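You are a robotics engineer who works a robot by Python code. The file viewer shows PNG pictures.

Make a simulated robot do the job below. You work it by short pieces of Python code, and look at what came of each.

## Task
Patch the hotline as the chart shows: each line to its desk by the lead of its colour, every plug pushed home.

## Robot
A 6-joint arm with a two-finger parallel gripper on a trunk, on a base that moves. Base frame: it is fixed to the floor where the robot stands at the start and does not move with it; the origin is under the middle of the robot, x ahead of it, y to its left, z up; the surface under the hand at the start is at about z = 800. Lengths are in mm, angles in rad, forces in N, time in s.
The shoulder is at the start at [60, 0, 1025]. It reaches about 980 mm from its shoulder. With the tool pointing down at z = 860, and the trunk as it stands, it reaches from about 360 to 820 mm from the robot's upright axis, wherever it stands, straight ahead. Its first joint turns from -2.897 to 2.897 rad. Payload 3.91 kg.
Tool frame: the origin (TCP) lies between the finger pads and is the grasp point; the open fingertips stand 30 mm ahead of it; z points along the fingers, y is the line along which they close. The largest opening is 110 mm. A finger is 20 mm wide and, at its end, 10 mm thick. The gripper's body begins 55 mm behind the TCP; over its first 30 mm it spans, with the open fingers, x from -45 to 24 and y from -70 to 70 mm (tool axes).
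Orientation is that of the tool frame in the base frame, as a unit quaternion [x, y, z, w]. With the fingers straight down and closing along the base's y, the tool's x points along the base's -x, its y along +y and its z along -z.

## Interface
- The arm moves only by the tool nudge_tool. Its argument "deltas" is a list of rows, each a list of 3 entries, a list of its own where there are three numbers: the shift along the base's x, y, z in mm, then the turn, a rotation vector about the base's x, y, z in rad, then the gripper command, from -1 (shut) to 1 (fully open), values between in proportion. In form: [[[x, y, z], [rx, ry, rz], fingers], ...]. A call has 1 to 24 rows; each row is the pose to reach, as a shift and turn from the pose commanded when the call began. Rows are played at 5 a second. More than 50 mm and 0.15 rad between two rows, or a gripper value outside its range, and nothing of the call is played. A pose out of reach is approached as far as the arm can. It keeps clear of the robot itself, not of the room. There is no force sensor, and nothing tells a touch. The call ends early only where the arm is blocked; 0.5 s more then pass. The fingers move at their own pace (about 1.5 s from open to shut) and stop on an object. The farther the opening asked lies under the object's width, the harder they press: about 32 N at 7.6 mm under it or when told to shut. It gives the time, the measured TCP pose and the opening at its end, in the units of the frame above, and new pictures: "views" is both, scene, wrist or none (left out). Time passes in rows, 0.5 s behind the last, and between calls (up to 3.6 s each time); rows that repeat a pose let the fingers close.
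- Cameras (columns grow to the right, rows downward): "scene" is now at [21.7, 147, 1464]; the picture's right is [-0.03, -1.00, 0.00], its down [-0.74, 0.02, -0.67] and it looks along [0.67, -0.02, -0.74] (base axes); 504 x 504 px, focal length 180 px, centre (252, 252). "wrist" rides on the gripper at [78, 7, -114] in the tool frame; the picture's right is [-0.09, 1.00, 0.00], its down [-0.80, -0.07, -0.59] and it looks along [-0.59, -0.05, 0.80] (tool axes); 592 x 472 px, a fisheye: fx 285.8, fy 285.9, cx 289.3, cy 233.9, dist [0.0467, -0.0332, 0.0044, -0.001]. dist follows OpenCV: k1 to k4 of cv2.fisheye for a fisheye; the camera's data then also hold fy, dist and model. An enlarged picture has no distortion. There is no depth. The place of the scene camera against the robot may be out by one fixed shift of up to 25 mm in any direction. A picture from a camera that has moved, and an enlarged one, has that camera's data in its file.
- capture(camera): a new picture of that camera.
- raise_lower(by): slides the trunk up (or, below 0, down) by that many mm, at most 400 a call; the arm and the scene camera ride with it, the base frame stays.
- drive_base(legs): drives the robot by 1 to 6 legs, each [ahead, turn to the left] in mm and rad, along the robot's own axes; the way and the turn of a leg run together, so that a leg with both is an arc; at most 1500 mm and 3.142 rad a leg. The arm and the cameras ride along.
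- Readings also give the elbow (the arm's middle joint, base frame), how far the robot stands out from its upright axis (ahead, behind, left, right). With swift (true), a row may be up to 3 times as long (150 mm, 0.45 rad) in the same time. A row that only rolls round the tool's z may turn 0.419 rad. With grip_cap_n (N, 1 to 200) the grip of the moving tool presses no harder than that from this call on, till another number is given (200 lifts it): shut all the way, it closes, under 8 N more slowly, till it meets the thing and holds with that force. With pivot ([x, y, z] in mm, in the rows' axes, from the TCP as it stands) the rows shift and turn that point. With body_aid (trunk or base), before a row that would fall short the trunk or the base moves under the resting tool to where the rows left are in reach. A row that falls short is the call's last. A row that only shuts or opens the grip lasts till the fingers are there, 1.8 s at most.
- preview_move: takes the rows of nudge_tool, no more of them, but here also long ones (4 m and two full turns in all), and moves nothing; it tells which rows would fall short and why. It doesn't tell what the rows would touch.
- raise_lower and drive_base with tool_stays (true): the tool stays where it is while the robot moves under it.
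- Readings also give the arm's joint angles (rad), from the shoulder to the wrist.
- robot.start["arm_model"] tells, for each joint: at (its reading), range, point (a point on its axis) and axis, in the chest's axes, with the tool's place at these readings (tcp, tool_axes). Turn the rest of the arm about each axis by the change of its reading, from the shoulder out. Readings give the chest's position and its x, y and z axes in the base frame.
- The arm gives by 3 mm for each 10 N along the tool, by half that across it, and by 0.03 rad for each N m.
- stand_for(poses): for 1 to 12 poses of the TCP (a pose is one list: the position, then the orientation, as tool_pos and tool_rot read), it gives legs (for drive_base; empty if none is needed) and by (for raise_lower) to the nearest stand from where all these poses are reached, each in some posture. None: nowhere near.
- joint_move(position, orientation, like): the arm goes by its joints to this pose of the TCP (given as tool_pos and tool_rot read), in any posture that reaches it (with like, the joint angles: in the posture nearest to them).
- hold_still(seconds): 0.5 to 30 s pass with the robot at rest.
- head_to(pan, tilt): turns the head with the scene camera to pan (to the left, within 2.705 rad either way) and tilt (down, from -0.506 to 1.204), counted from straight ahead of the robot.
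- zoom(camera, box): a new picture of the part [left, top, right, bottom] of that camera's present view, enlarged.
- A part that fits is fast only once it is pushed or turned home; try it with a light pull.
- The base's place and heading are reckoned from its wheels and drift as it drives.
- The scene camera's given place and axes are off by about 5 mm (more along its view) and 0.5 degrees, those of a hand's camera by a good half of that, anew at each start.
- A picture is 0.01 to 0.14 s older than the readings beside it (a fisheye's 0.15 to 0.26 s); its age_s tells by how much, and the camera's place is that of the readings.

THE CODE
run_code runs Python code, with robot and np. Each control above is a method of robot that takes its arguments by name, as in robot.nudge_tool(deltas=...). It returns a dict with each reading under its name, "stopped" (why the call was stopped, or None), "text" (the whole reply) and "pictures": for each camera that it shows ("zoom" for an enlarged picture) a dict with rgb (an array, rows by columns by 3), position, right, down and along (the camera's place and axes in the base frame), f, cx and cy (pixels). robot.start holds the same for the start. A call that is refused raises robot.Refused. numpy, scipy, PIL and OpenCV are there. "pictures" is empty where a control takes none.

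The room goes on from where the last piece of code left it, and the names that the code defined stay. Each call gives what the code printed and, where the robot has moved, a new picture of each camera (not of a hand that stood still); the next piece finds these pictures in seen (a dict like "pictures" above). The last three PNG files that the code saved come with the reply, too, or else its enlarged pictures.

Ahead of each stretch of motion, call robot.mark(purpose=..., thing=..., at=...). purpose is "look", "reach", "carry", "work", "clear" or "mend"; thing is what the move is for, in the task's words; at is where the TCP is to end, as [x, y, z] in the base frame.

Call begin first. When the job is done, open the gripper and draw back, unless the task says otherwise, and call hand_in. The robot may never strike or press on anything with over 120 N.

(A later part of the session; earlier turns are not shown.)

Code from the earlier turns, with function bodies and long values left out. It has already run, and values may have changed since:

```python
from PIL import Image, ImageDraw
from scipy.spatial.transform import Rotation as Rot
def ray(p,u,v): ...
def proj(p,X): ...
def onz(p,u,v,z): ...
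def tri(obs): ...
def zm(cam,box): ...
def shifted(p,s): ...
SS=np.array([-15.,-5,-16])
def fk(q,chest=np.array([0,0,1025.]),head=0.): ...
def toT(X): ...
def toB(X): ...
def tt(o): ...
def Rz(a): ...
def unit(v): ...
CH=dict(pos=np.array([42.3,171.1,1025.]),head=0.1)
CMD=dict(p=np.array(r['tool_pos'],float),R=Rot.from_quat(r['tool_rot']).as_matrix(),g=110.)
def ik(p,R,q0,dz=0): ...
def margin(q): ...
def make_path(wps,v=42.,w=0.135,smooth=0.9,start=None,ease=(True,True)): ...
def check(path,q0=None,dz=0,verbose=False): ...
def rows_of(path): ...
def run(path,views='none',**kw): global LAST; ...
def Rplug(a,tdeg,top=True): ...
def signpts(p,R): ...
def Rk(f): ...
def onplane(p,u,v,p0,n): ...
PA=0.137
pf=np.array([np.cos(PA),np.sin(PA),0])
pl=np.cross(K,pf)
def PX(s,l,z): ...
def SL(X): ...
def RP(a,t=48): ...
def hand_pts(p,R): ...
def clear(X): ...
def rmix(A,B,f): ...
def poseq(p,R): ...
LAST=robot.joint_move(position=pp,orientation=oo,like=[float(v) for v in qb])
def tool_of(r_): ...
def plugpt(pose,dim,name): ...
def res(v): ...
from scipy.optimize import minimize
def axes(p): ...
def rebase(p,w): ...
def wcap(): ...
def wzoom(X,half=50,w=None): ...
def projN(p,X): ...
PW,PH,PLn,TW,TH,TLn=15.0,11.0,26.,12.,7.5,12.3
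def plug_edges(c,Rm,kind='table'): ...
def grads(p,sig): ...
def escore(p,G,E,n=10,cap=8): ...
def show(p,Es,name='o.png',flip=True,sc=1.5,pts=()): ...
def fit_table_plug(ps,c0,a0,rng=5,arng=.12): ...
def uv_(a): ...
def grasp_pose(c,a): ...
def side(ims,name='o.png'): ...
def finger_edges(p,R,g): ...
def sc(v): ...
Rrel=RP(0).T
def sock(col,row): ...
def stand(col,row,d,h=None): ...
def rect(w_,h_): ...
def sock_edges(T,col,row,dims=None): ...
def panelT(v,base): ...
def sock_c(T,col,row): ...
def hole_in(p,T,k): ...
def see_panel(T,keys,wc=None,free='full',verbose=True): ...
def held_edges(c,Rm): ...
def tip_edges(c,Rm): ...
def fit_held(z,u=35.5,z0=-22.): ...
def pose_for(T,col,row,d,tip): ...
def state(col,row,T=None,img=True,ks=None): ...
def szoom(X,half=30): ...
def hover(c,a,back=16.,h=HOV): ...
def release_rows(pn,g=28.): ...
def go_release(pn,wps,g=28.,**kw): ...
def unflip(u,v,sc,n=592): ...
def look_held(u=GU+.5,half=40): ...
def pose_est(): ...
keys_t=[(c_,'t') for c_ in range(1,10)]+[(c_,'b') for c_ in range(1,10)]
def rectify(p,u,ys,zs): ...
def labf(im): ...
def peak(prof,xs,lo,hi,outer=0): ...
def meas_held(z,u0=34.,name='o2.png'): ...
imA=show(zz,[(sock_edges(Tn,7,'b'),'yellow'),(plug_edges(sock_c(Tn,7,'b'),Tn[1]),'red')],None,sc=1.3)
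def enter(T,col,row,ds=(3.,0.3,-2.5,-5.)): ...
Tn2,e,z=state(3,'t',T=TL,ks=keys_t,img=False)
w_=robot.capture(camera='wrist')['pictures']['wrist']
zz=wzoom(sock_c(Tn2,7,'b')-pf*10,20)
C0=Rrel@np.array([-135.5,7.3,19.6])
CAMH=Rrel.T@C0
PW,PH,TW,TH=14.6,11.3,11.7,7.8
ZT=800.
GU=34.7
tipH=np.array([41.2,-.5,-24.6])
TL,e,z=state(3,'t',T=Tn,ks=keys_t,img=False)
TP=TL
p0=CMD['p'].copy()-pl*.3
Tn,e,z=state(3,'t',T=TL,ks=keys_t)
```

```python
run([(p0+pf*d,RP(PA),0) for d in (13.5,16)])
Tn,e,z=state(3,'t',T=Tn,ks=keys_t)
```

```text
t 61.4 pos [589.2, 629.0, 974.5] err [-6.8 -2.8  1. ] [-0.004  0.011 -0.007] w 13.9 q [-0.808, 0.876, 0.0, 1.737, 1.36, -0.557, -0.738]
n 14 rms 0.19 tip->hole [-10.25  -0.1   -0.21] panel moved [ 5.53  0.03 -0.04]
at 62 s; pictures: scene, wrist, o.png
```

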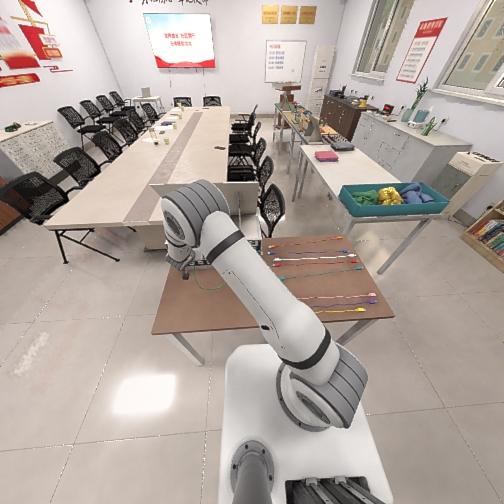

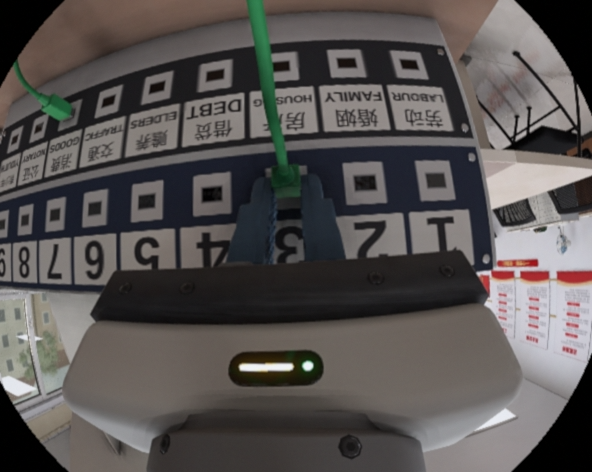

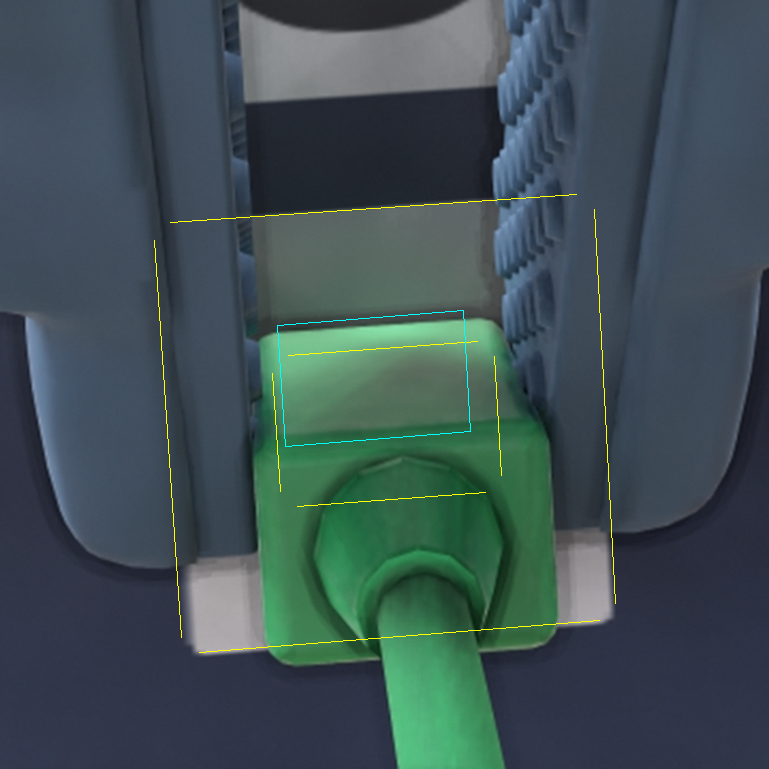

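```python
run([(p0+pf*d,RP(PA),0) for d in (17.5,19)])
Tn,e,z=state(3,'t',T=Tn,ks=keys_t)
```

```text
t 62.1 pos [589.2, 629.0, 974.5] err [-9.8 -3.2  1. ] [-0.005  0.011 -0.005] w 13.9 q [-0.806, 0.876, 0.0, 1.735, 1.363, -0.553, -0.744]
n 13 rms 0.12 tip->hole [-10.34  -0.18  -0.17] panel moved [ 8.44 -0.05 -0.03]
at 62 s; pictures: scene, wrist, o.png
```

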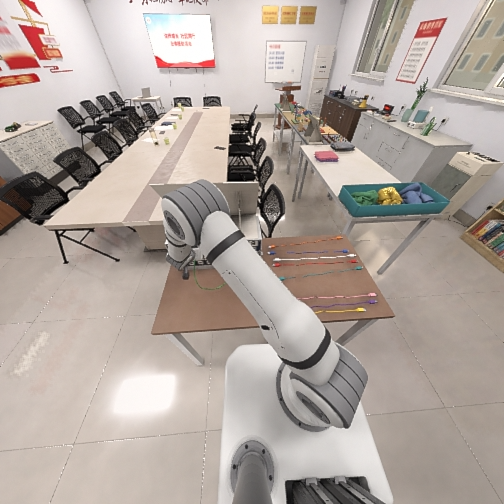

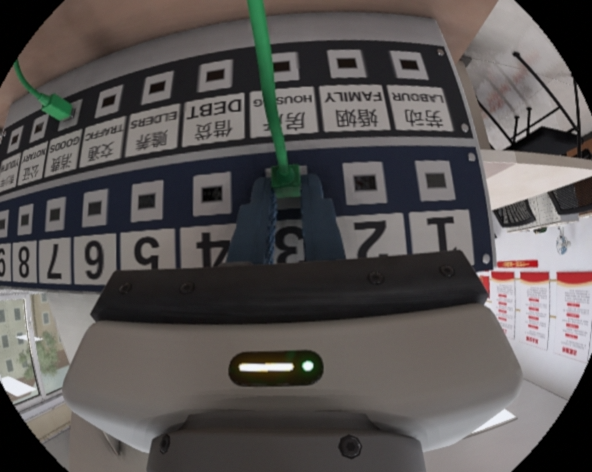

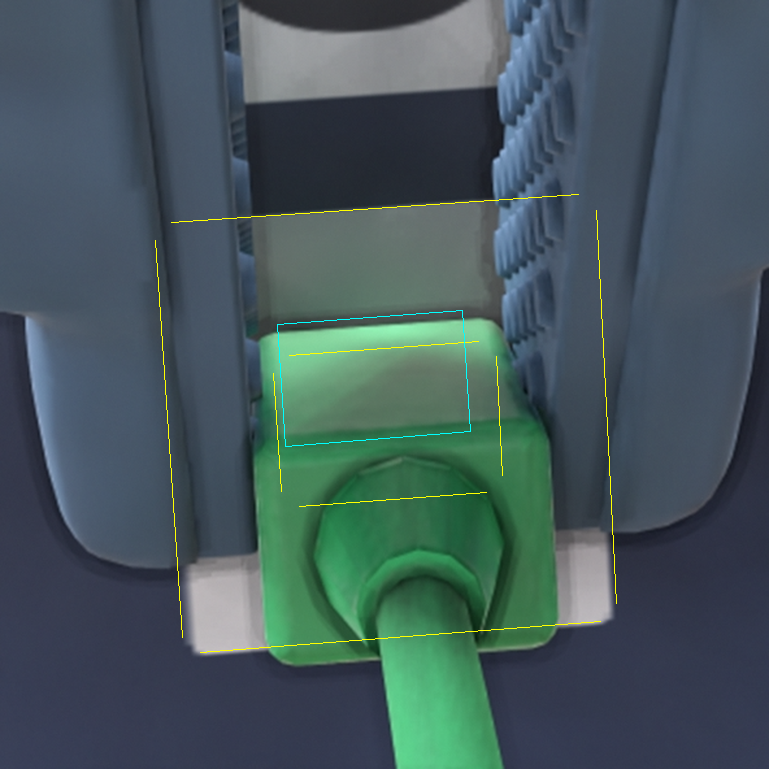

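```python
run([(p0+pf*d,RP(PA),0) for d in (13,8.2)])
Tn,e,z=state(3,'t',T=Tn,ks=keys_t,img=False)
s=szoom(PX(150,0,820),45)
```

```text
t 62.8 pos [588.9, 629.0, 974.1] err [ 0.6 -1.8  0.6] [-0.002 -0.    -0.011] w 13.9 q [-0.812, 0.874, 0.0, 1.747, 1.34, -0.569, -0.71]
n 10 rms 0.1 tip->hole [-10.18   0.01  -0.62] panel moved [-2.2   0.11 -0.32]
at 63 s; pictures: scene, wrist, 346_zoom.png, 347_zoom.png, 349_zoom.png
```

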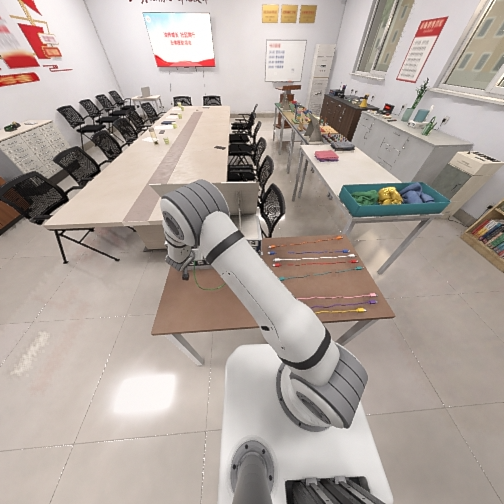

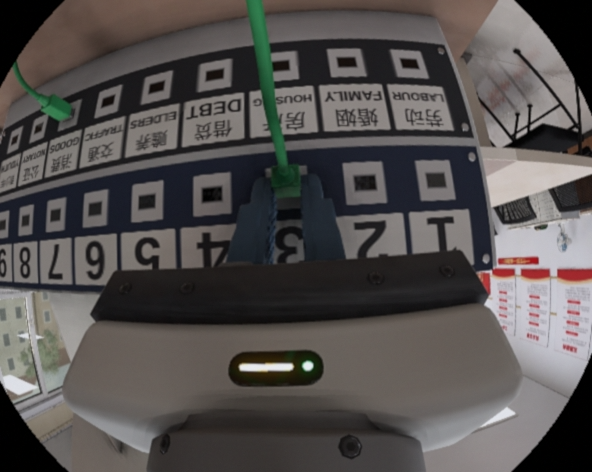

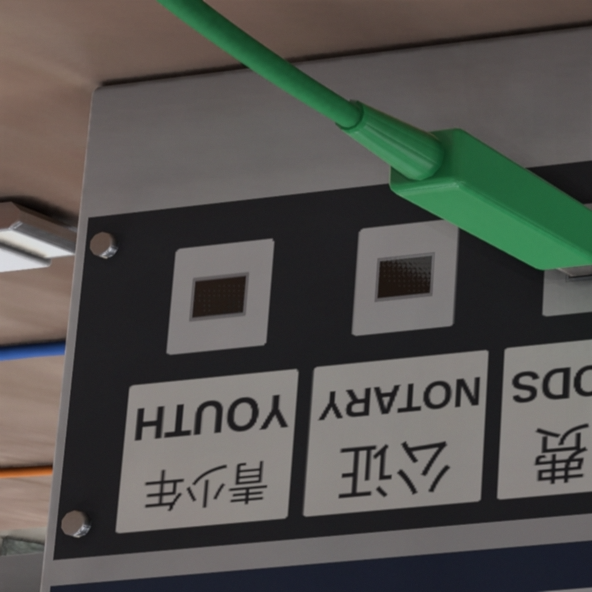

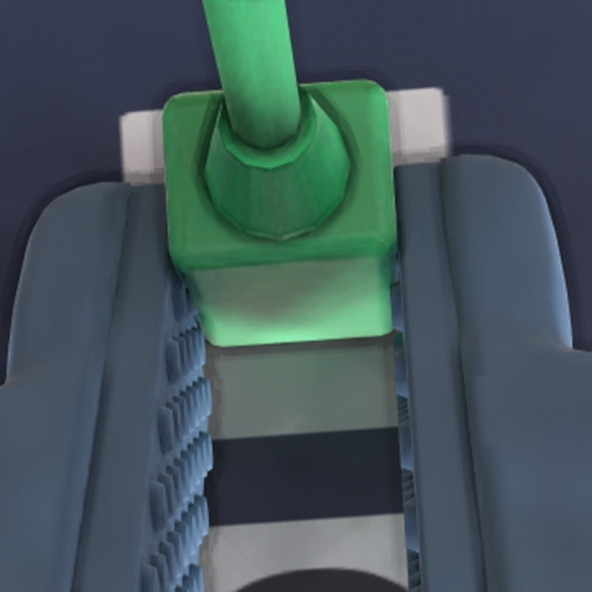

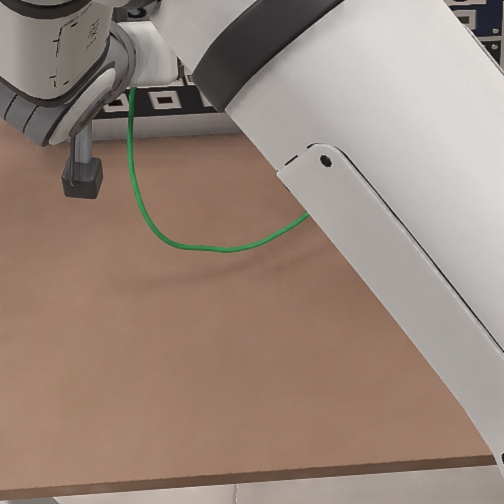

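```python
P7=np.array([606.3,442.0,882.6])
ph=P7-pf*22+[0,0,18]
pa=go_release(p0+pf*10.5,[(PX(95,0,975),RP(PA),28),(ph-pf*18+[0,0,18],RP(PA),28),(ph,RP(PA),28,.5)])
check(pa)
robot.mark(purpose='mend',thing='green plug in GOODS',at=[float(v) for v in P7])
run(pa);pose_est()
wc=wcap();TL,ob,f=see_panel(TP,keys_t,wc)
z7=wzoom(sock_c(TL,7,'b')-pf*15,35,wc)
print(proj(wc[1],sock_c(TL,3,'t')))
z3=wzoom(sock_c(TL,3,'t')-pf*10,20,wc)
side([show(z7,[(sock_edges(TL,7,'b'),'yellow'),(plug_edges(sock_c(TL,7,'b')-pf*4.7,TL[1]),'red')],None,sc=1.3),show(z3,[(plug_edges(sock_c(TL,3,'t'),TL[1]),'red')],None,sc=1.3)])
```

```text
rows 12 min margin 0.37 maxstep 0.16 err 0.0000 min|q6| 0.56 end [-0.53  0.9   0.    2.14  0.54 -0.76 -0.06]
t 66.2 pos [585.2, 438.6, 901.2] err [ 0.7 -0.4  0.6] [-0.002 -0.003  0.005] w 27.8 q [-0.529, 0.904, 0.0, 2.143, 0.536, -0.756, -0.068]
err tool [ 0.7 -0.4  0.6] cam [ 1.  -1.8  0.7] fk [0.7 0.8 0.5]
holes [((1, 'b'), np.float64(0.99)), ((2, 'b'), np.float64(1.01)), ((3, 'b'), np.float64(1.03)), ((4, 'b'), np.float64(1.04)), ((5, 'b'), np.float64(1.04)), ((6, 'b'), np.float64(1.05)), ((8, 'b'), np.float64(1.05)), ((9, 'b'), np.float64(1.06))] d [-1.71  -1.228  0.963  0.003 -0.    -0.011] rms 0.03
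[522.85  276.919]
at 66 s; pictures: scene, wrist, o.png
```

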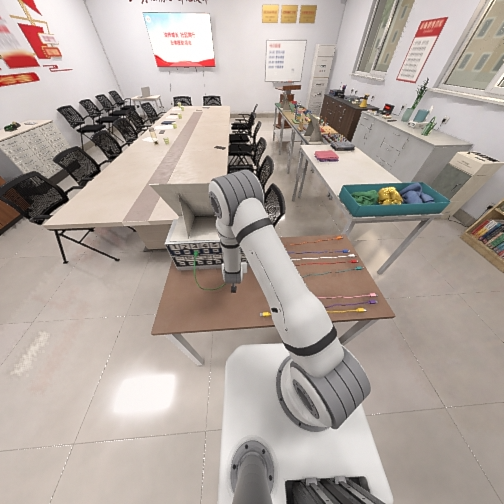

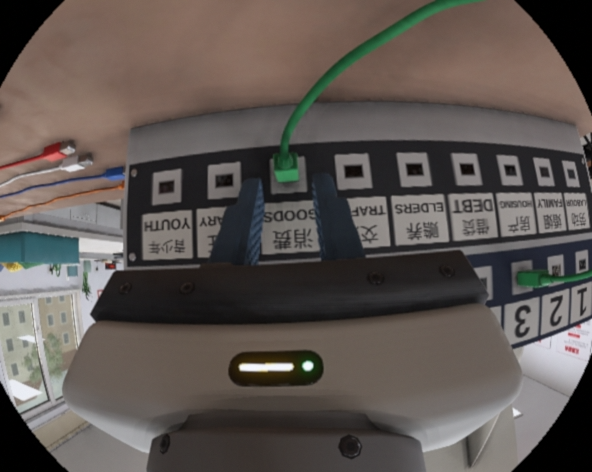

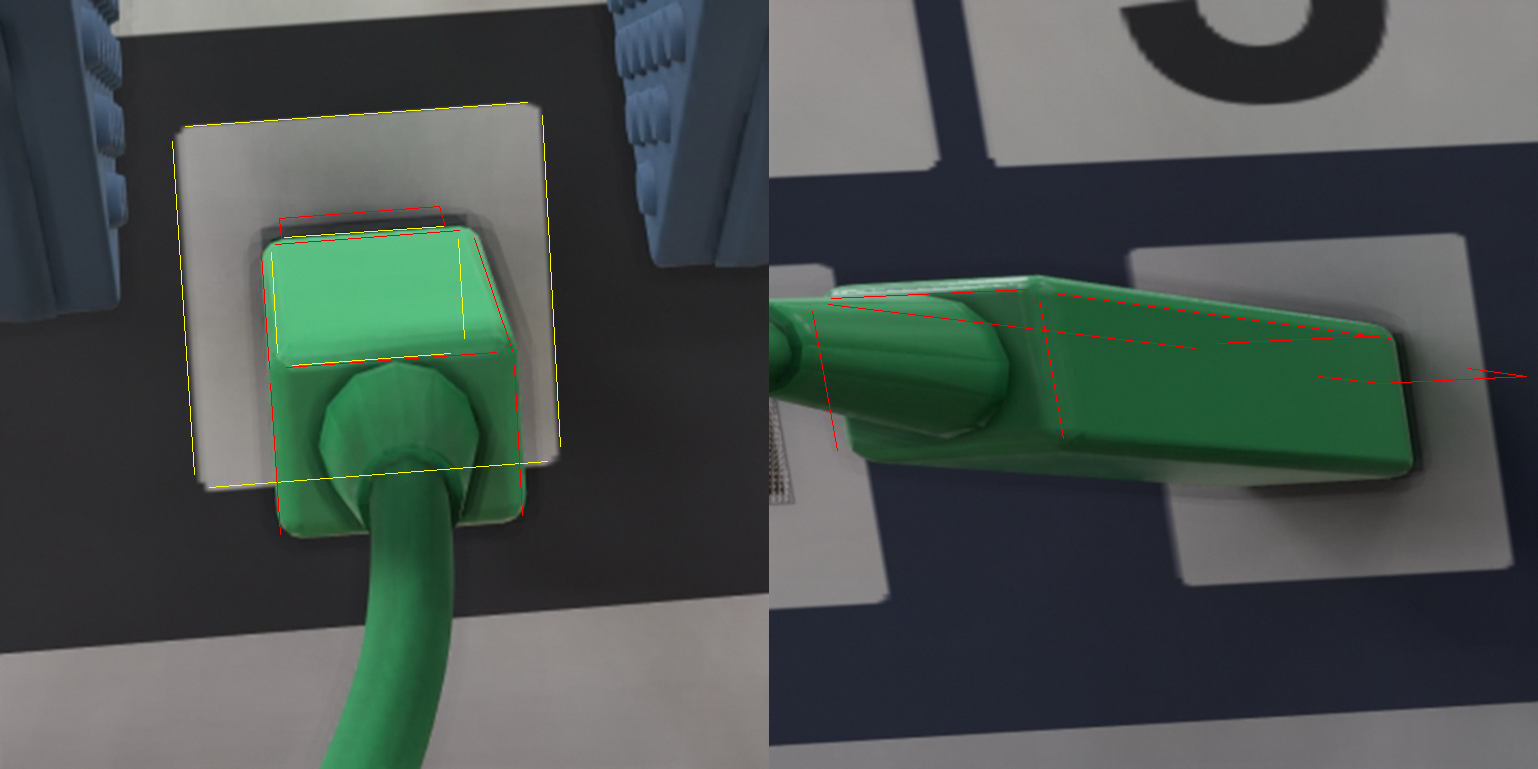

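```python
WAPP=14.95
TP=(TL[0].copy(),Rz(PA))
tipH=np.array([34.5+TLn,-.1,-21.8])
pg=pose_for(TL,7,'b',-7.6,tipH);print(pg)
run(make_path([(pg+[0,0,4]-pf*5,RP(PA),26,.4),(pg,RP(PA),24,.2)],smooth=.6)+[(pg,RP(PA),0)]+[(pg+pf*d,RP(PA),0) for d in (3,6.5,10,13)])
Tn,e,z=state(7,'b',T=TL,ks=keys_t)
```

```text
[606.485 441.25  880.382]
t 68.6 pos [611.5, 442.2, 880.0] err [-7.9 -0.8 -0.4] [-0.007  0.01   0.005] w 13.9 q [-0.496, 0.969, 0.0, 2.044, 0.52, -0.71, -0.093]
n 6 rms 0.02 tip->hole [-11.83  -0.52   0.46] panel moved [ 8.25 -0.46 -0.23]
at 69 s; pictures: scene, wrist, o.png
```

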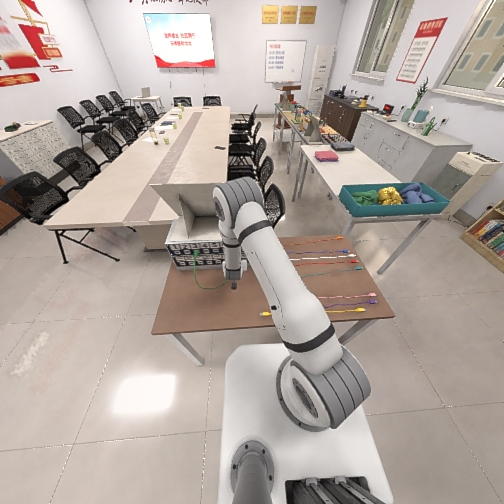

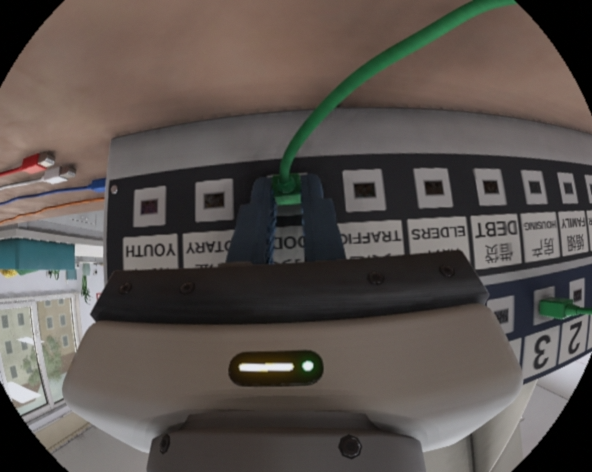

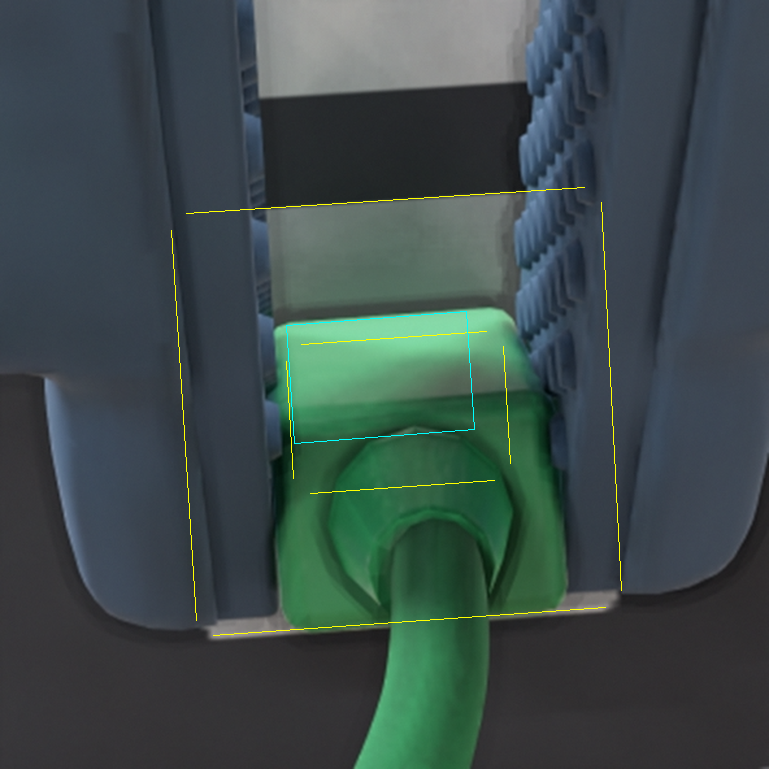

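```python
run([(pg+pf*d,RP(PA),0) for d in (7,2.6)])
Tn,e,z=state(7,'b',T=Tn,ks=keys_t,img=False)
SSr=Rot.from_rotvec([0,0,0.1]).apply(SS)+np.array([0.3,-3.,0])
def scene_plug(c0,a0,half=14,rng=6,arng=.12):
    s=szoom(c0-12*uv_(a0),half)
    def sc(v,G):
        a_,b_,t_,h_=PW/2,PH/2,TW/2,TH/2
        E=np.array([((-PLn,a_,b_),(0,a_,b_)),((-PLn,-a_,b_),(0,-a_,b_)),((0,a_,b_),(0,-a_,b_)),((-PLn,a_,b_),(-PLn,-a_,b_)),((TLn,t_,h_),(TLn,-t_,h_))])
        Rm=Rz(v[2]);cc=np.array([v[0],v[1],ZT+PH/2]);sd=np.sign((s['position']-cc)@Rm[:,1])
        E[0 if sd>0 else 1,:,2]=-b_
        return escore(s,G,E@Rm.T+cc)
    G=grads(s,4);u=uv_(a0)[:2];v_=np.array([-u[1],u[0]])
    x=np.array(max((sc([*(c0[:2]+u*i+v_*j),a0+k],G),[*(c0[:2]+u*i+v_*j),a0+k]) for i in np.arange(-rng,rng+.1,1.2) for j in np.arange(-rng,rng+.1,1.2) for k in np.arange(-arng,arng+.01,.06))[1])
    f=minimize(lambda d:-sc(x+d*[1,1,.05],G),np.zeros(3),method='Nelder-Mead',options=dict(initial_simplex=np.r_[np.zeros((1,3)),np.eye(3)*.5]))
    x=x+f.x*[1,1,.05];c=np.array([x[0],x[1],ZT+PH/2])
    return c,x[2],show(s,[(plug_edges(c,Rz(x[2])),'red')],None,False,1.2)
cY,aY,im=scene_plug(np.array([378.5,289,805]),1.69);print(cY,aY,SL(cY))
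side([im,show(z,[(sock_edges(Tn,7,'b'),'yellow')],None,sc=1.1)])
```

```text
t 69.3 pos [611.2, 442.2, 879.5] err [ 2.1  0.6 -0.9] [-0.003 -0.003  0.004] w 13.8 q [-0.499, 0.97, 0.0, 2.053, 0.517, -0.735, -0.082]
n 6 rms 0.01 tip->hole [-11.84  -0.47   0.47] panel moved [-2.16 -0.4  -0.21]
[380.957 284.207 805.65 ] 1.686611277604911 [ 283.448 -214.895  805.65 ]
at 69 s; pictures: scene, wrist, o.png
```

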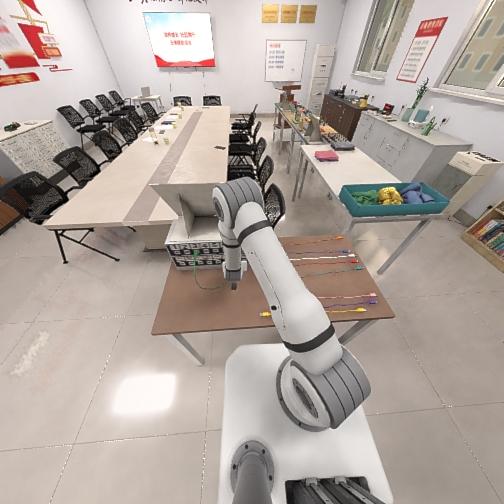

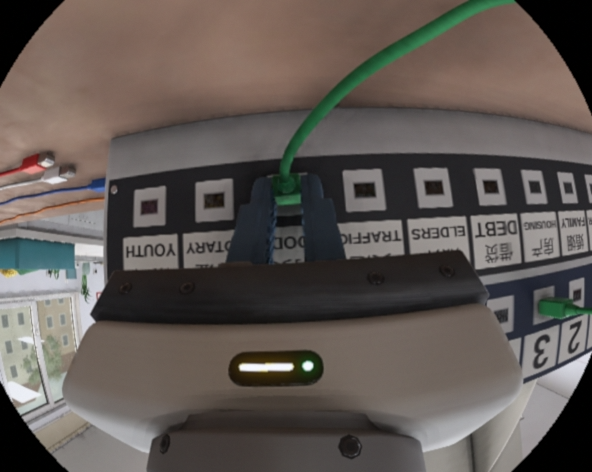

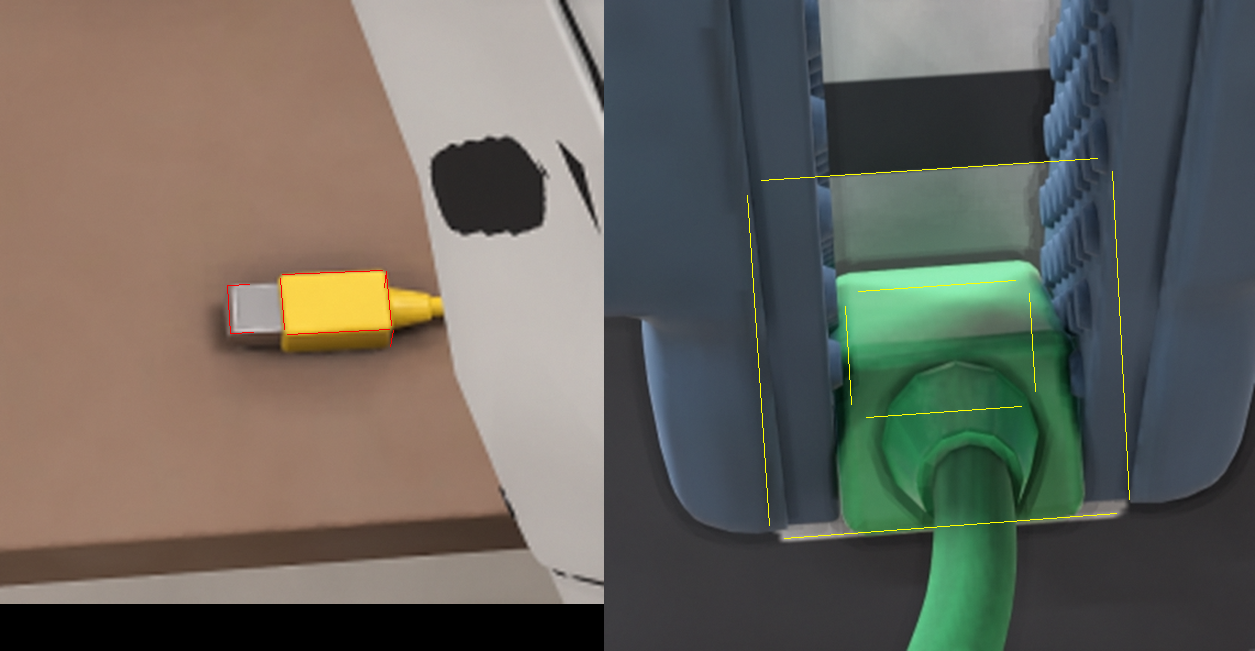

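```python
SSr=Rot.from_rotvec([0,0,0.1]).apply(SS)+np.array([-0.6,6.,0])
cY=cY+[-0.9,9,0]
ph,Rh=hover(cY,aY,back=12,h=55)
pa=go_release(pg+pf*4.8,[(PX(150,-160,910),RP(PA+.6),28),(ph+[25,5,10],RP(aY-.2),28),(ph,Rh,28,.6)])
check(pa)
robot.mark(purpose='reach',thing='yellow lead',at=[float(v) for v in grasp_pose(cY,aY)[0]])
run(pa);pose_est()
def see_plug(c0,a0,half=45,rng=5,arng=.12):
    z=wzoom(c0-10*uv_(a0),half);c,a,s_=fit_table_plug([z],c0,a0,rng,arng)
    print('plug',c.round(1),round(a,3),'score',round(s_,2),'SL',SL(c).round(0),'vs guess',(Rz(a).T@(c-c0)).round(1))
    return c,a,z,show(z,[(plug_edges(c,Rz(a)),'red')],sc=1.3)
c,a,z,im=see_plug(cY,aY)
```

```text
rows 19 min margin 0.08 maxstep 0.20 err 0.0000 min|q6| 0.73 end [ 0.37  0.94  0.    2.39 -1.77 -0.78 -0.26]
t 73.7 pos [385.4, 246.4, 882.1] err [-0.1 -0.4 -0.5] [ 0.004 -0.003 -0.001] w 27.4 q [0.367, 0.944, 0.0, 2.395, -1.768, -0.784, -0.267]
err tool [-0.1 -0.4 -0.5] cam [-0.7 -0.8 -0.5] fk [-0.3  0.2 -0.4]
plug [381.5 291.3 805.6] 1.681 score 2.95 SL [ 282. -208.  806.] vs guess [-2.  -1.2  0. ]
at 74 s; pictures: scene, wrist, o.png
```

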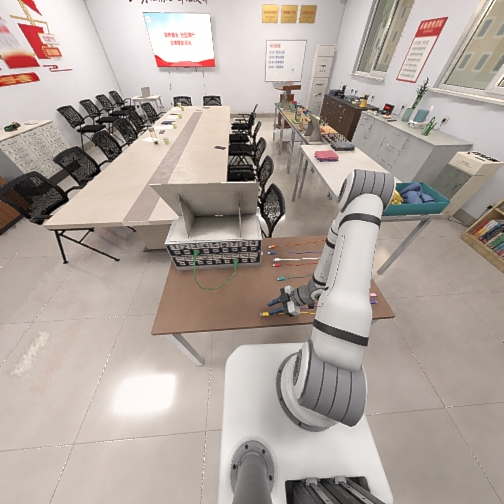

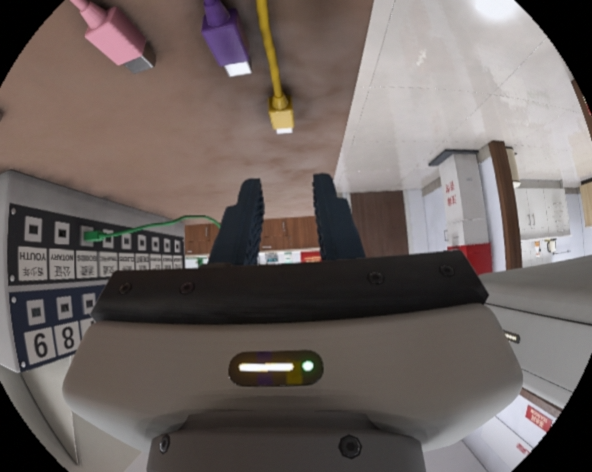

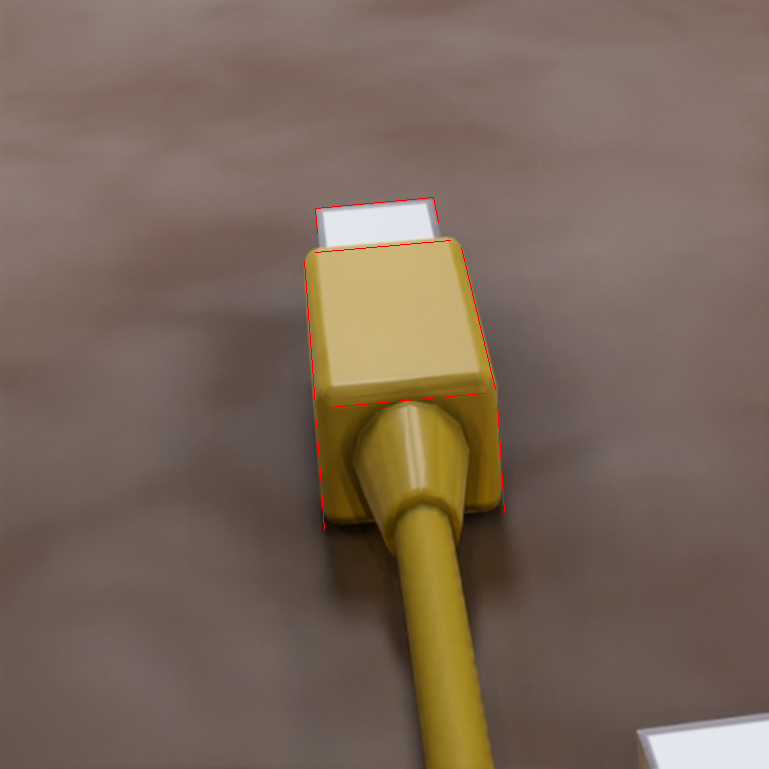

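```python
def grab(c,a,g=27.,dz=0.):
    pg,R=grasp_pose(c,a);pg=pg+[0,0,dz]
    run(make_path([(pg+[0,0,22]-2*uv_(a),R,g,.55),(pg,R,g-2,.28)],smooth=.65)+[(pg,R,0)])
    assert 13.0<LAST['gripper_width']<14.8,'odd grip'
    return pg
def meas_held(z,u0=34.7,name='o2.png',zb0=-27.5):
    ys=np.arange(11,-11,-.04);zs=np.arange(-9,-33,-.04)
    A=rectify(z,u0-PLn,ys,zs);L=labf(A)
    # bottom edge: lowest strong edge of the plug's colour
    col=np.median(L[(zs<-22)&(zs>-25)][:,(np.abs(ys)>5.6)&(np.abs(ys)<6.5)].reshape(-1,3),0)
    my=(np.abs(ys)>4.2)&(np.abs(ys)<6.0);pr=np.median(L[:,my],1)
    zb=peak(pr,zs,zb0-1.7,zb0+1.7)
    mz=(zs>zb+1.2)&(zs<zb+3.0);pr=L[mz].mean(0)
    yl=peak(pr,ys,6.5,8.3,0);yr=peak(pr,ys,-8.5,-6.6,0)
    D=u0-PLn-CAMH[0];k=WAPP/(yl-yr);u=u0+D*(k-1)
    B=rectify(z,u0+TLn,ys,zs)
    im=Image.fromarray(np.concatenate([A,B],1));d=ImageDraw.Draw(im);W_=len(ys)
    X_=lambda y:(11-y)/.04;Z_=lambda z_:(-9-z_)/.04
    if np.isfinite(zb+yl+yr):
        for y in (yl,yr): d.line([X_(y),Z_(zb-1),X_(y),Z_(zb+1)],fill='red')
        d.line([X_(yl),Z_(zb),X_(yl-1.5),Z_(zb)],fill='red');d.line([X_(yr),Z_(zb),X_(yr+1.5),Z_(zb)],fill='red')
    for o in (0,W_):
        for y in np.arange(-10,11):
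            d.line([o+X_(y),0,o+X_(y),8],fill='yellow')
            if y%2==0:d.text((o+X_(y)-4,10),str(y),fill='yellow')
        for z_ in np.arange(-10,-33,-1): d.line([o,Z_(z_),o+10,Z_(z_)],fill='yellow');d.text((o+12,Z_(z_)-5),str(z_),fill='yellow')
    if name: im.save(name)
    print('held: edges %.2f %.2f width %.2f -> u %.1f; bottom %.2f'%(yl,yr,yl-yr,u,zb))
    return im
def arrive(col,row,u0=34.7):
    global TL
    wc=wcap();T_,ob,f=see_panel(TP,keys_t,wc,verbose=False)
    if len(ob)>=3: TL=T_
    print('n',len(ob),'rms',np.sqrt(np.mean(f.fun[:-6]**2)).round(2),'hole in hand',(Rrel.T@CMD['R'].T@(sock_c(TL,col,row)-CMD['p'])).round(2),'rot',Rot.from_matrix(Rz(PA).T@TL[1]).as_rotvec().round(3))
    z=wzoom(CMD['p']+CMD['R']@Rrel@[u0,0,-21],30,wc);meas_held(z,u0,'o.png');return z
c=c+2*uv_(a)
pg=grab(c,a)
tipH=np.array([GU+TLn,-.2,-21.8]);ps=pose_for(TP,8,'b',8,tipH)
pa=make_path([(pg+uv_(a)*25+[0,0,40],CMD['R'],0,.6),(PX(296,-120,905),RP(PA+1.45),0),(PX(282,-25,950),RP(PA+1.0),0),(PX(190,-70,965),RP(PA+.35),0),(ps-pf*30+pl*3+[0,0,22],RP(PA),0),(ps,RP(PA),0,.45)])
check(pa)
robot.mark(purpose='carry',thing='yellow lead',at=[float(v) for v in ps])
run(pa);z=arrive(8,'b')
```

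```text
t 75.7 pos [385.8, 259.6, 827.6] err [0.7 0.8 0. ] [ 0.004 -0.002  0.002] w 14.0 q [0.326, 1.11, 0.0, 2.316, -1.642, -0.784, -0.386]
rows 20 min margin -0.08 maxstep 0.22 err 0.0000 min|q6| 0.78 end [-0.41  0.95  0.    2.16  0.39 -0.81 -0.01]
t 77.6 pos [360.3, 378.2, 907.5] err [-237.5  -14.3   26.4] [ 0.006 -0.001  1.407] w 14.0 q [-0.087, 0.892, 0.0, 2.559, -1.119, -0.944, -0.374]
numpy/_core/fromnumeric.py:3860: RuntimeWarning: Mean of empty slice.
  return _methods._mean(a, axis=axis, dtype=dtype,
numpy/_core/_methods.py:144: RuntimeWarning: invalid value encountered in scalar divide
  ret = ret.dtype.type(ret / rcount)
n 0 rms nan hole in hand [ 54.22  -0.19 -22.85] rot [ 0.007  0.001 -0.005]
held: edges 7.24 -7.52 width 14.76 -> u 36.6; bottom -27.72
at 78 s; pictures: scene, wrist, o.png
```

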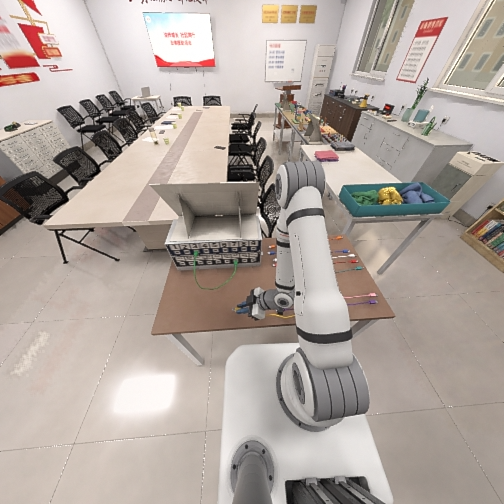

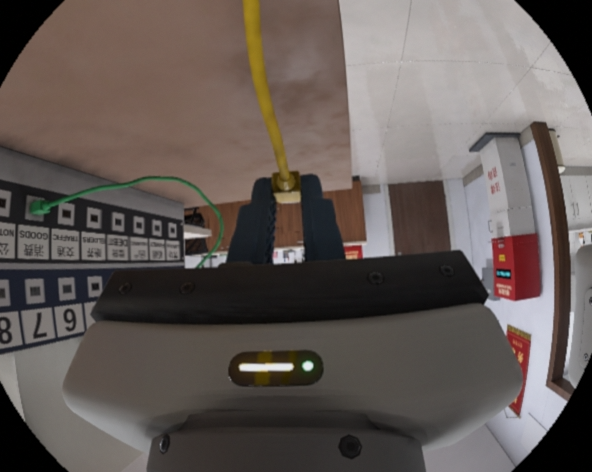

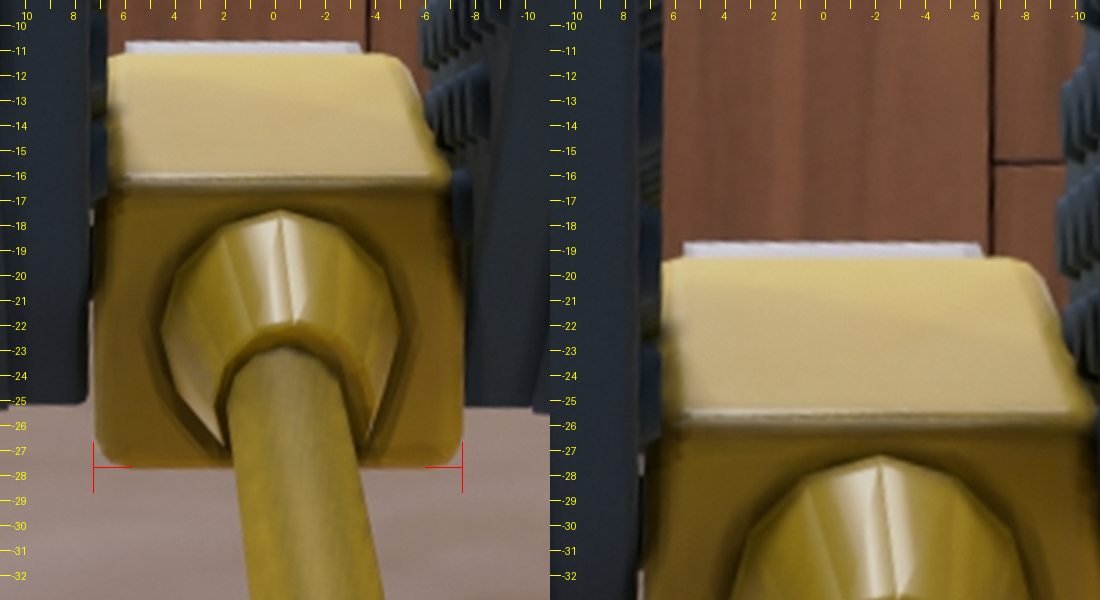

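```python
print(LAST['text']);print(LAST['stopped'])
for i,(p,R,g) in enumerate(pa[:9]): print(i,p.round(1),Rot.from_matrix(R@tool_of(LAST)[1].T).as_rotvec())
pv=robot.preview_move(deltas=[[[0,0,0],[0,0,0],-1]]);print(pv['text'])
s=szoom(PX(260,-480,800),45)
```

```text
t: 77.6
tool_pos: [360.3, 378.2, 907.5]
tool_rot: [-0.636, 0.654, 0.286, 0.292]
gripper_width: 14.0
joint angles: [-0.087, 0.892, 0.0, 2.559, -1.119, -0.944, -0.374]
elbow: [432.5, 239.2, 1407.8]
out of reach, approached as far as the arm can: row 6 (row 6: joint 3 at its end (1 is at the shoulder); short by 24.0 mm and 0.07 rad)
joints allow a turn about the tool's z of: [3.316, -2.618]
trunk travel left (down, up): [-610.0, 0.0]
robot x, y, heading: [41.8, 171.7, 0.099]
stands out: [463.0, 260.0, 263.0, 263.0]
chest position: [41.8, 171.2, 1186.0]
chest axes: [[0.9949, 0.1006, -0.0001], [-0.1006, 0.9949, -0.0001], [0.0001, 0.0001, 1.0]]
head pan, tilt: [-0.031, 0.833]
None
0 [384.5 264.5 836.6] [-0.005 -0.003  0.137]
1 [382.6 276.6 852.4] [-0.005 -0.003  0.134]
2 [377.4 299.2 870.6] [-0.005 -0.003  0.118]
3 [368.7 331.5 886.7] [-0.005 -0.003  0.086]
4 [360.4 366.5 901.4] [-0.005 -0.003  0.029]
5 [356.6 398.2 915.3] [-0.005 -0.002 -0.068]
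6 [356.1 427.2 928.8] [-0.005 -0.002 -0.195]
7 [358.5 451.7 941. ] [-0.005 -0.002 -0.328]
8 [367.8 464.1 949.6] [-0.005 -0.001 -0.461]
every row is in reach
at 78 s; pictures: scene, wrist, 441_zoom.png
```

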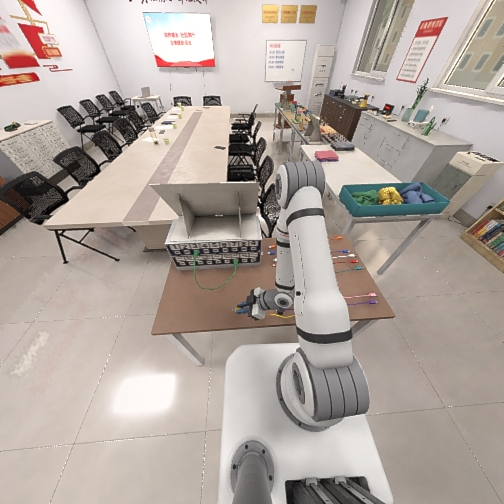

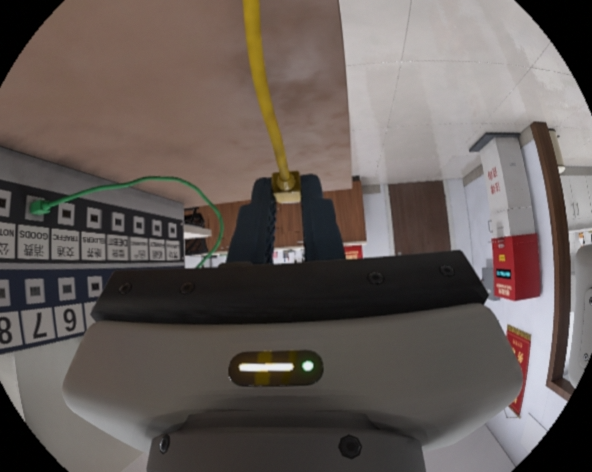

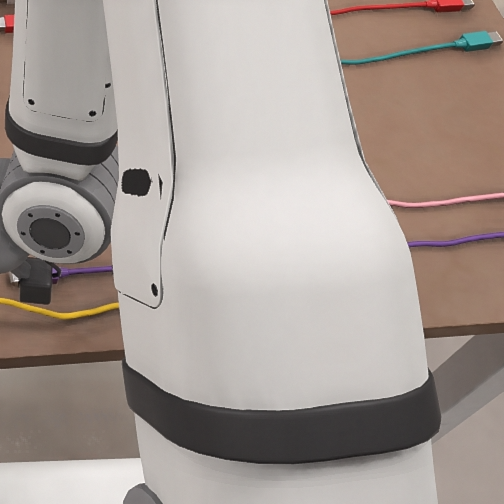

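```python
w_=robot.capture(camera='wrist')['pictures']['wrist'];p1,R1=tool_of(LAST);pk,Rk_,_=fk(LAST['joint angles'],CH['pos'],CH['head'])
CMD.update(p=(p1+pk+w_['position']-R1@[78.3,7,-114.3])/3,R=rmix(R1,Rk_,.5),g=0.)
def check(path,q0=None,dz=0,verbose=False,need=0.04):
    q=np.array(LAST['joint angles'] if q0 is None else q0,float);mm=9;ms=0;me=0;m6=9;wi=0
    for i,(p,R,g) in enumerate(path):
        q2,e=ik(p,R,q,dz);ms=max(ms,np.abs(q2-q).max());q=q2;me=max(me,e);m6=min(m6,abs(q[5]))
        if margin(q)<mm: mm=margin(q);wi=i
        if verbose: print(SL(p).round(0),q.round(2),round(e,3))
    print('rows',len(path),'min margin %.2f (row %d) maxstep %.2f err %.4f min|q6| %.2f'%(mm,wi,ms,me,m6),'end',q.round(2))
    assert mm>=need and me<1e-3,'path not reachable'
    return q
_run=run
def run(path,**kw):
    r_=_run(path,**kw)
    if 'out of reach' in r_['text']: print(r_['text']);raise RuntimeError('short')
    return r_
print(SL(CMD['p']))
tipH=np.array([36.3+TLn,-.3,-22.6]);ps=pose_for(TP,8,'b',8,tipH)
pa=make_path([(PX(272,-60,905),RP(PA+1.42),0),(PX(255,0,915),RP(PA+1.2),0),(PX(185,-50,940),RP(PA+.6),0),(ps-pf*32+pl*8+[0,0,28],RP(PA+.03),0),(ps,RP(PA),0,.45)])
check(pa,verbose=True,need=0.0)
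```

```text
[ 291.071 -119.156  907.31 ]
[ 286. -103.  907.] [-0.15  0.89  0.    2.54 -1.09 -0.95 -0.34] 0.0
[277. -75. 907.] [-0.25  0.88  0.    2.52 -1.   -0.96 -0.29] 0.0
[267. -42. 909.] [-0.37  0.87  0.    2.49 -0.86 -0.97 -0.22] 0.0
[255. -18. 914.] [-0.47  0.85  0.    2.48 -0.69 -0.98 -0.16] 0.0
[242. -12. 919.] [-0.51  0.83  0.    2.48 -0.54 -0.98 -0.12] 0.0
[228. -20. 925.] [-0.53  0.81  0.    2.49 -0.42 -0.98 -0.09] 0.0
[213. -30. 930.] [-0.53  0.79  0.    2.5  -0.31 -0.98 -0.06] 0.0
[197. -41. 935.] [-0.54  0.78  0.    2.49 -0.19 -0.96 -0.03] 0.0
[180. -54. 936.] [-0.53  0.77  0.    2.48 -0.08 -0.95 -0.01] 0.0
[160. -70. 932.] [-0.52  0.79  0.    2.45  0.03 -0.93  0.  ] 0.0
[138. -88. 926.] [-0.5   0.81  0.    2.41  0.13 -0.91  0.01] 0.0
[ 117. -105.  919.] [-0.48  0.83  0.    2.36  0.23 -0.88  0.01] 0.0
[  97. -120.  911.] [-0.46  0.86  0.    2.3   0.32 -0.85  0.01] 0.0
[  80. -130.  902.] [-0.44  0.89  0.    2.25  0.37 -0.84 -0.  ] 0.0
[  67. -134.  892.] [-0.43  0.92  0.    2.21  0.39 -0.82 -0.01] 0.0
[  59. -136.  885.] [-0.42  0.94  0.    2.18  0.39 -0.82 -0.01] 0.0
[  55. -137.  882.] [-0.42  0.95  0.    2.17  0.39 -0.81 -0.01] 0.0
rows 17 min margin 0.02 (row 0) maxstep 0.17 err 0.0000 min|q6| 0.81 end [-0.42  0.95  0.    2.17  0.39 -0.81 -0.01]
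at 78 s; pictures: none, as the robot has not moved
```

```python
robot.mark(purpose='carry',thing='yellow lead',at=[float(v) for v in ps])
run(pa);z=arrive(8,'b',36.3)
```

```text
t 81.5 pos [596.8, 392.2, 879.5] err [ 0.6 -0.2 -2.4] [ 0.     0.004 -0.005] w 14.1 q [-0.415, 0.955, 0.0, 2.162, 0.391, -0.81, -0.012]
n 6 rms 0.14 hole in hand [ 55.67   0.71 -19.27] rot [ 0.005 -0.003 -0.006]
held: edges 7.32 -7.76 width 15.08 -> u 35.0; bottom -28.32
at 82 s; pictures: scene, wrist, o.png
```

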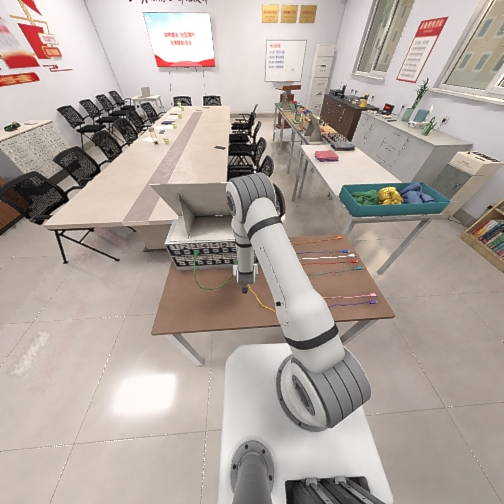

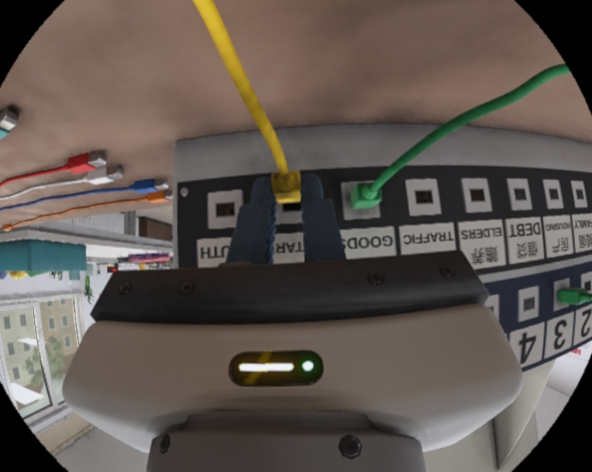

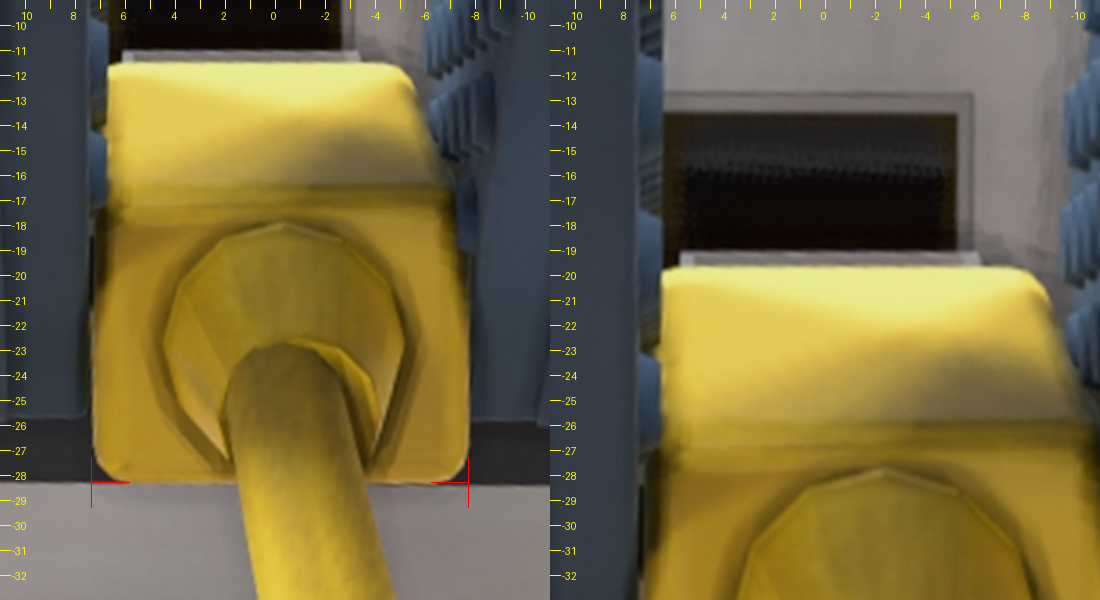

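```python
def mouth(col,row,d=1.2):
    global TL
    p0=CMD['p'].copy();p1=pose_for(TL,col,row,d,tipH);dl=p1-p0;ax=pf*(dl@pf);lat=dl-ax
    run([(p0+lat*.7+ax*.35,RP(PA),0),(p0+lat+ax*.75,RP(PA),0),(p1,RP(PA),0)])
    return look(col,row)
def look(col,row,name='o.png'):
    global TL
    wc=wcap();T_,ob,f=see_panel(TL,keys_t,wc,verbose=False)
    if len(ob)>=3: TL=T_
    tipc=CMD['p']+CMD['R']@Rrel@tipH;e=Rz(PA).T@(sock_c(TL,col,row)-tipc)
    z=wzoom(tipc,30,wc)
    print('n',len(ob),'rms',np.sqrt(np.mean(f.fun[:-6]**2)).round(2),'tip->hole',e.round(2))
    show(z,[(sock_edges(TL,col,row),'yellow')],name,sc=1.2)
    return e
def press(col,row,over=8.):
    p=lambda d:(pose_for(TL,col,row,-d,tipH),RP(PA),0)
    run([p(d) for d in (1,4,8,12,TLn+over*.55,TLn+over)]+[p(TLn+over),p(TLn+2),p(TLn-2.2)])
    global PN
    PN=p(TLn)[0]
    return look(col,row)
tipH=np.array([48.6,-.2,-22.95])
robot.mark(purpose='work',thing='yellow plug into NOTARY',at=[float(v) for v in pose_for(TL,8,'b',-TLn,tipH)])
e=mouth(8,'b')
```

```text
t 82.4 pos [602.7, 392.6, 883.5] err [ 0.8 -1.5 -2.1] [ 0.     0.004 -0.005] w 14.1 q [-0.412, 0.944, 0.0, 2.152, 0.394, -0.792, -0.021]
n 6 rms 0.13 tip->hole [ 3.26 -0.22 -1.54]
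at 82 s; pictures: scene, wrist, o.png
```

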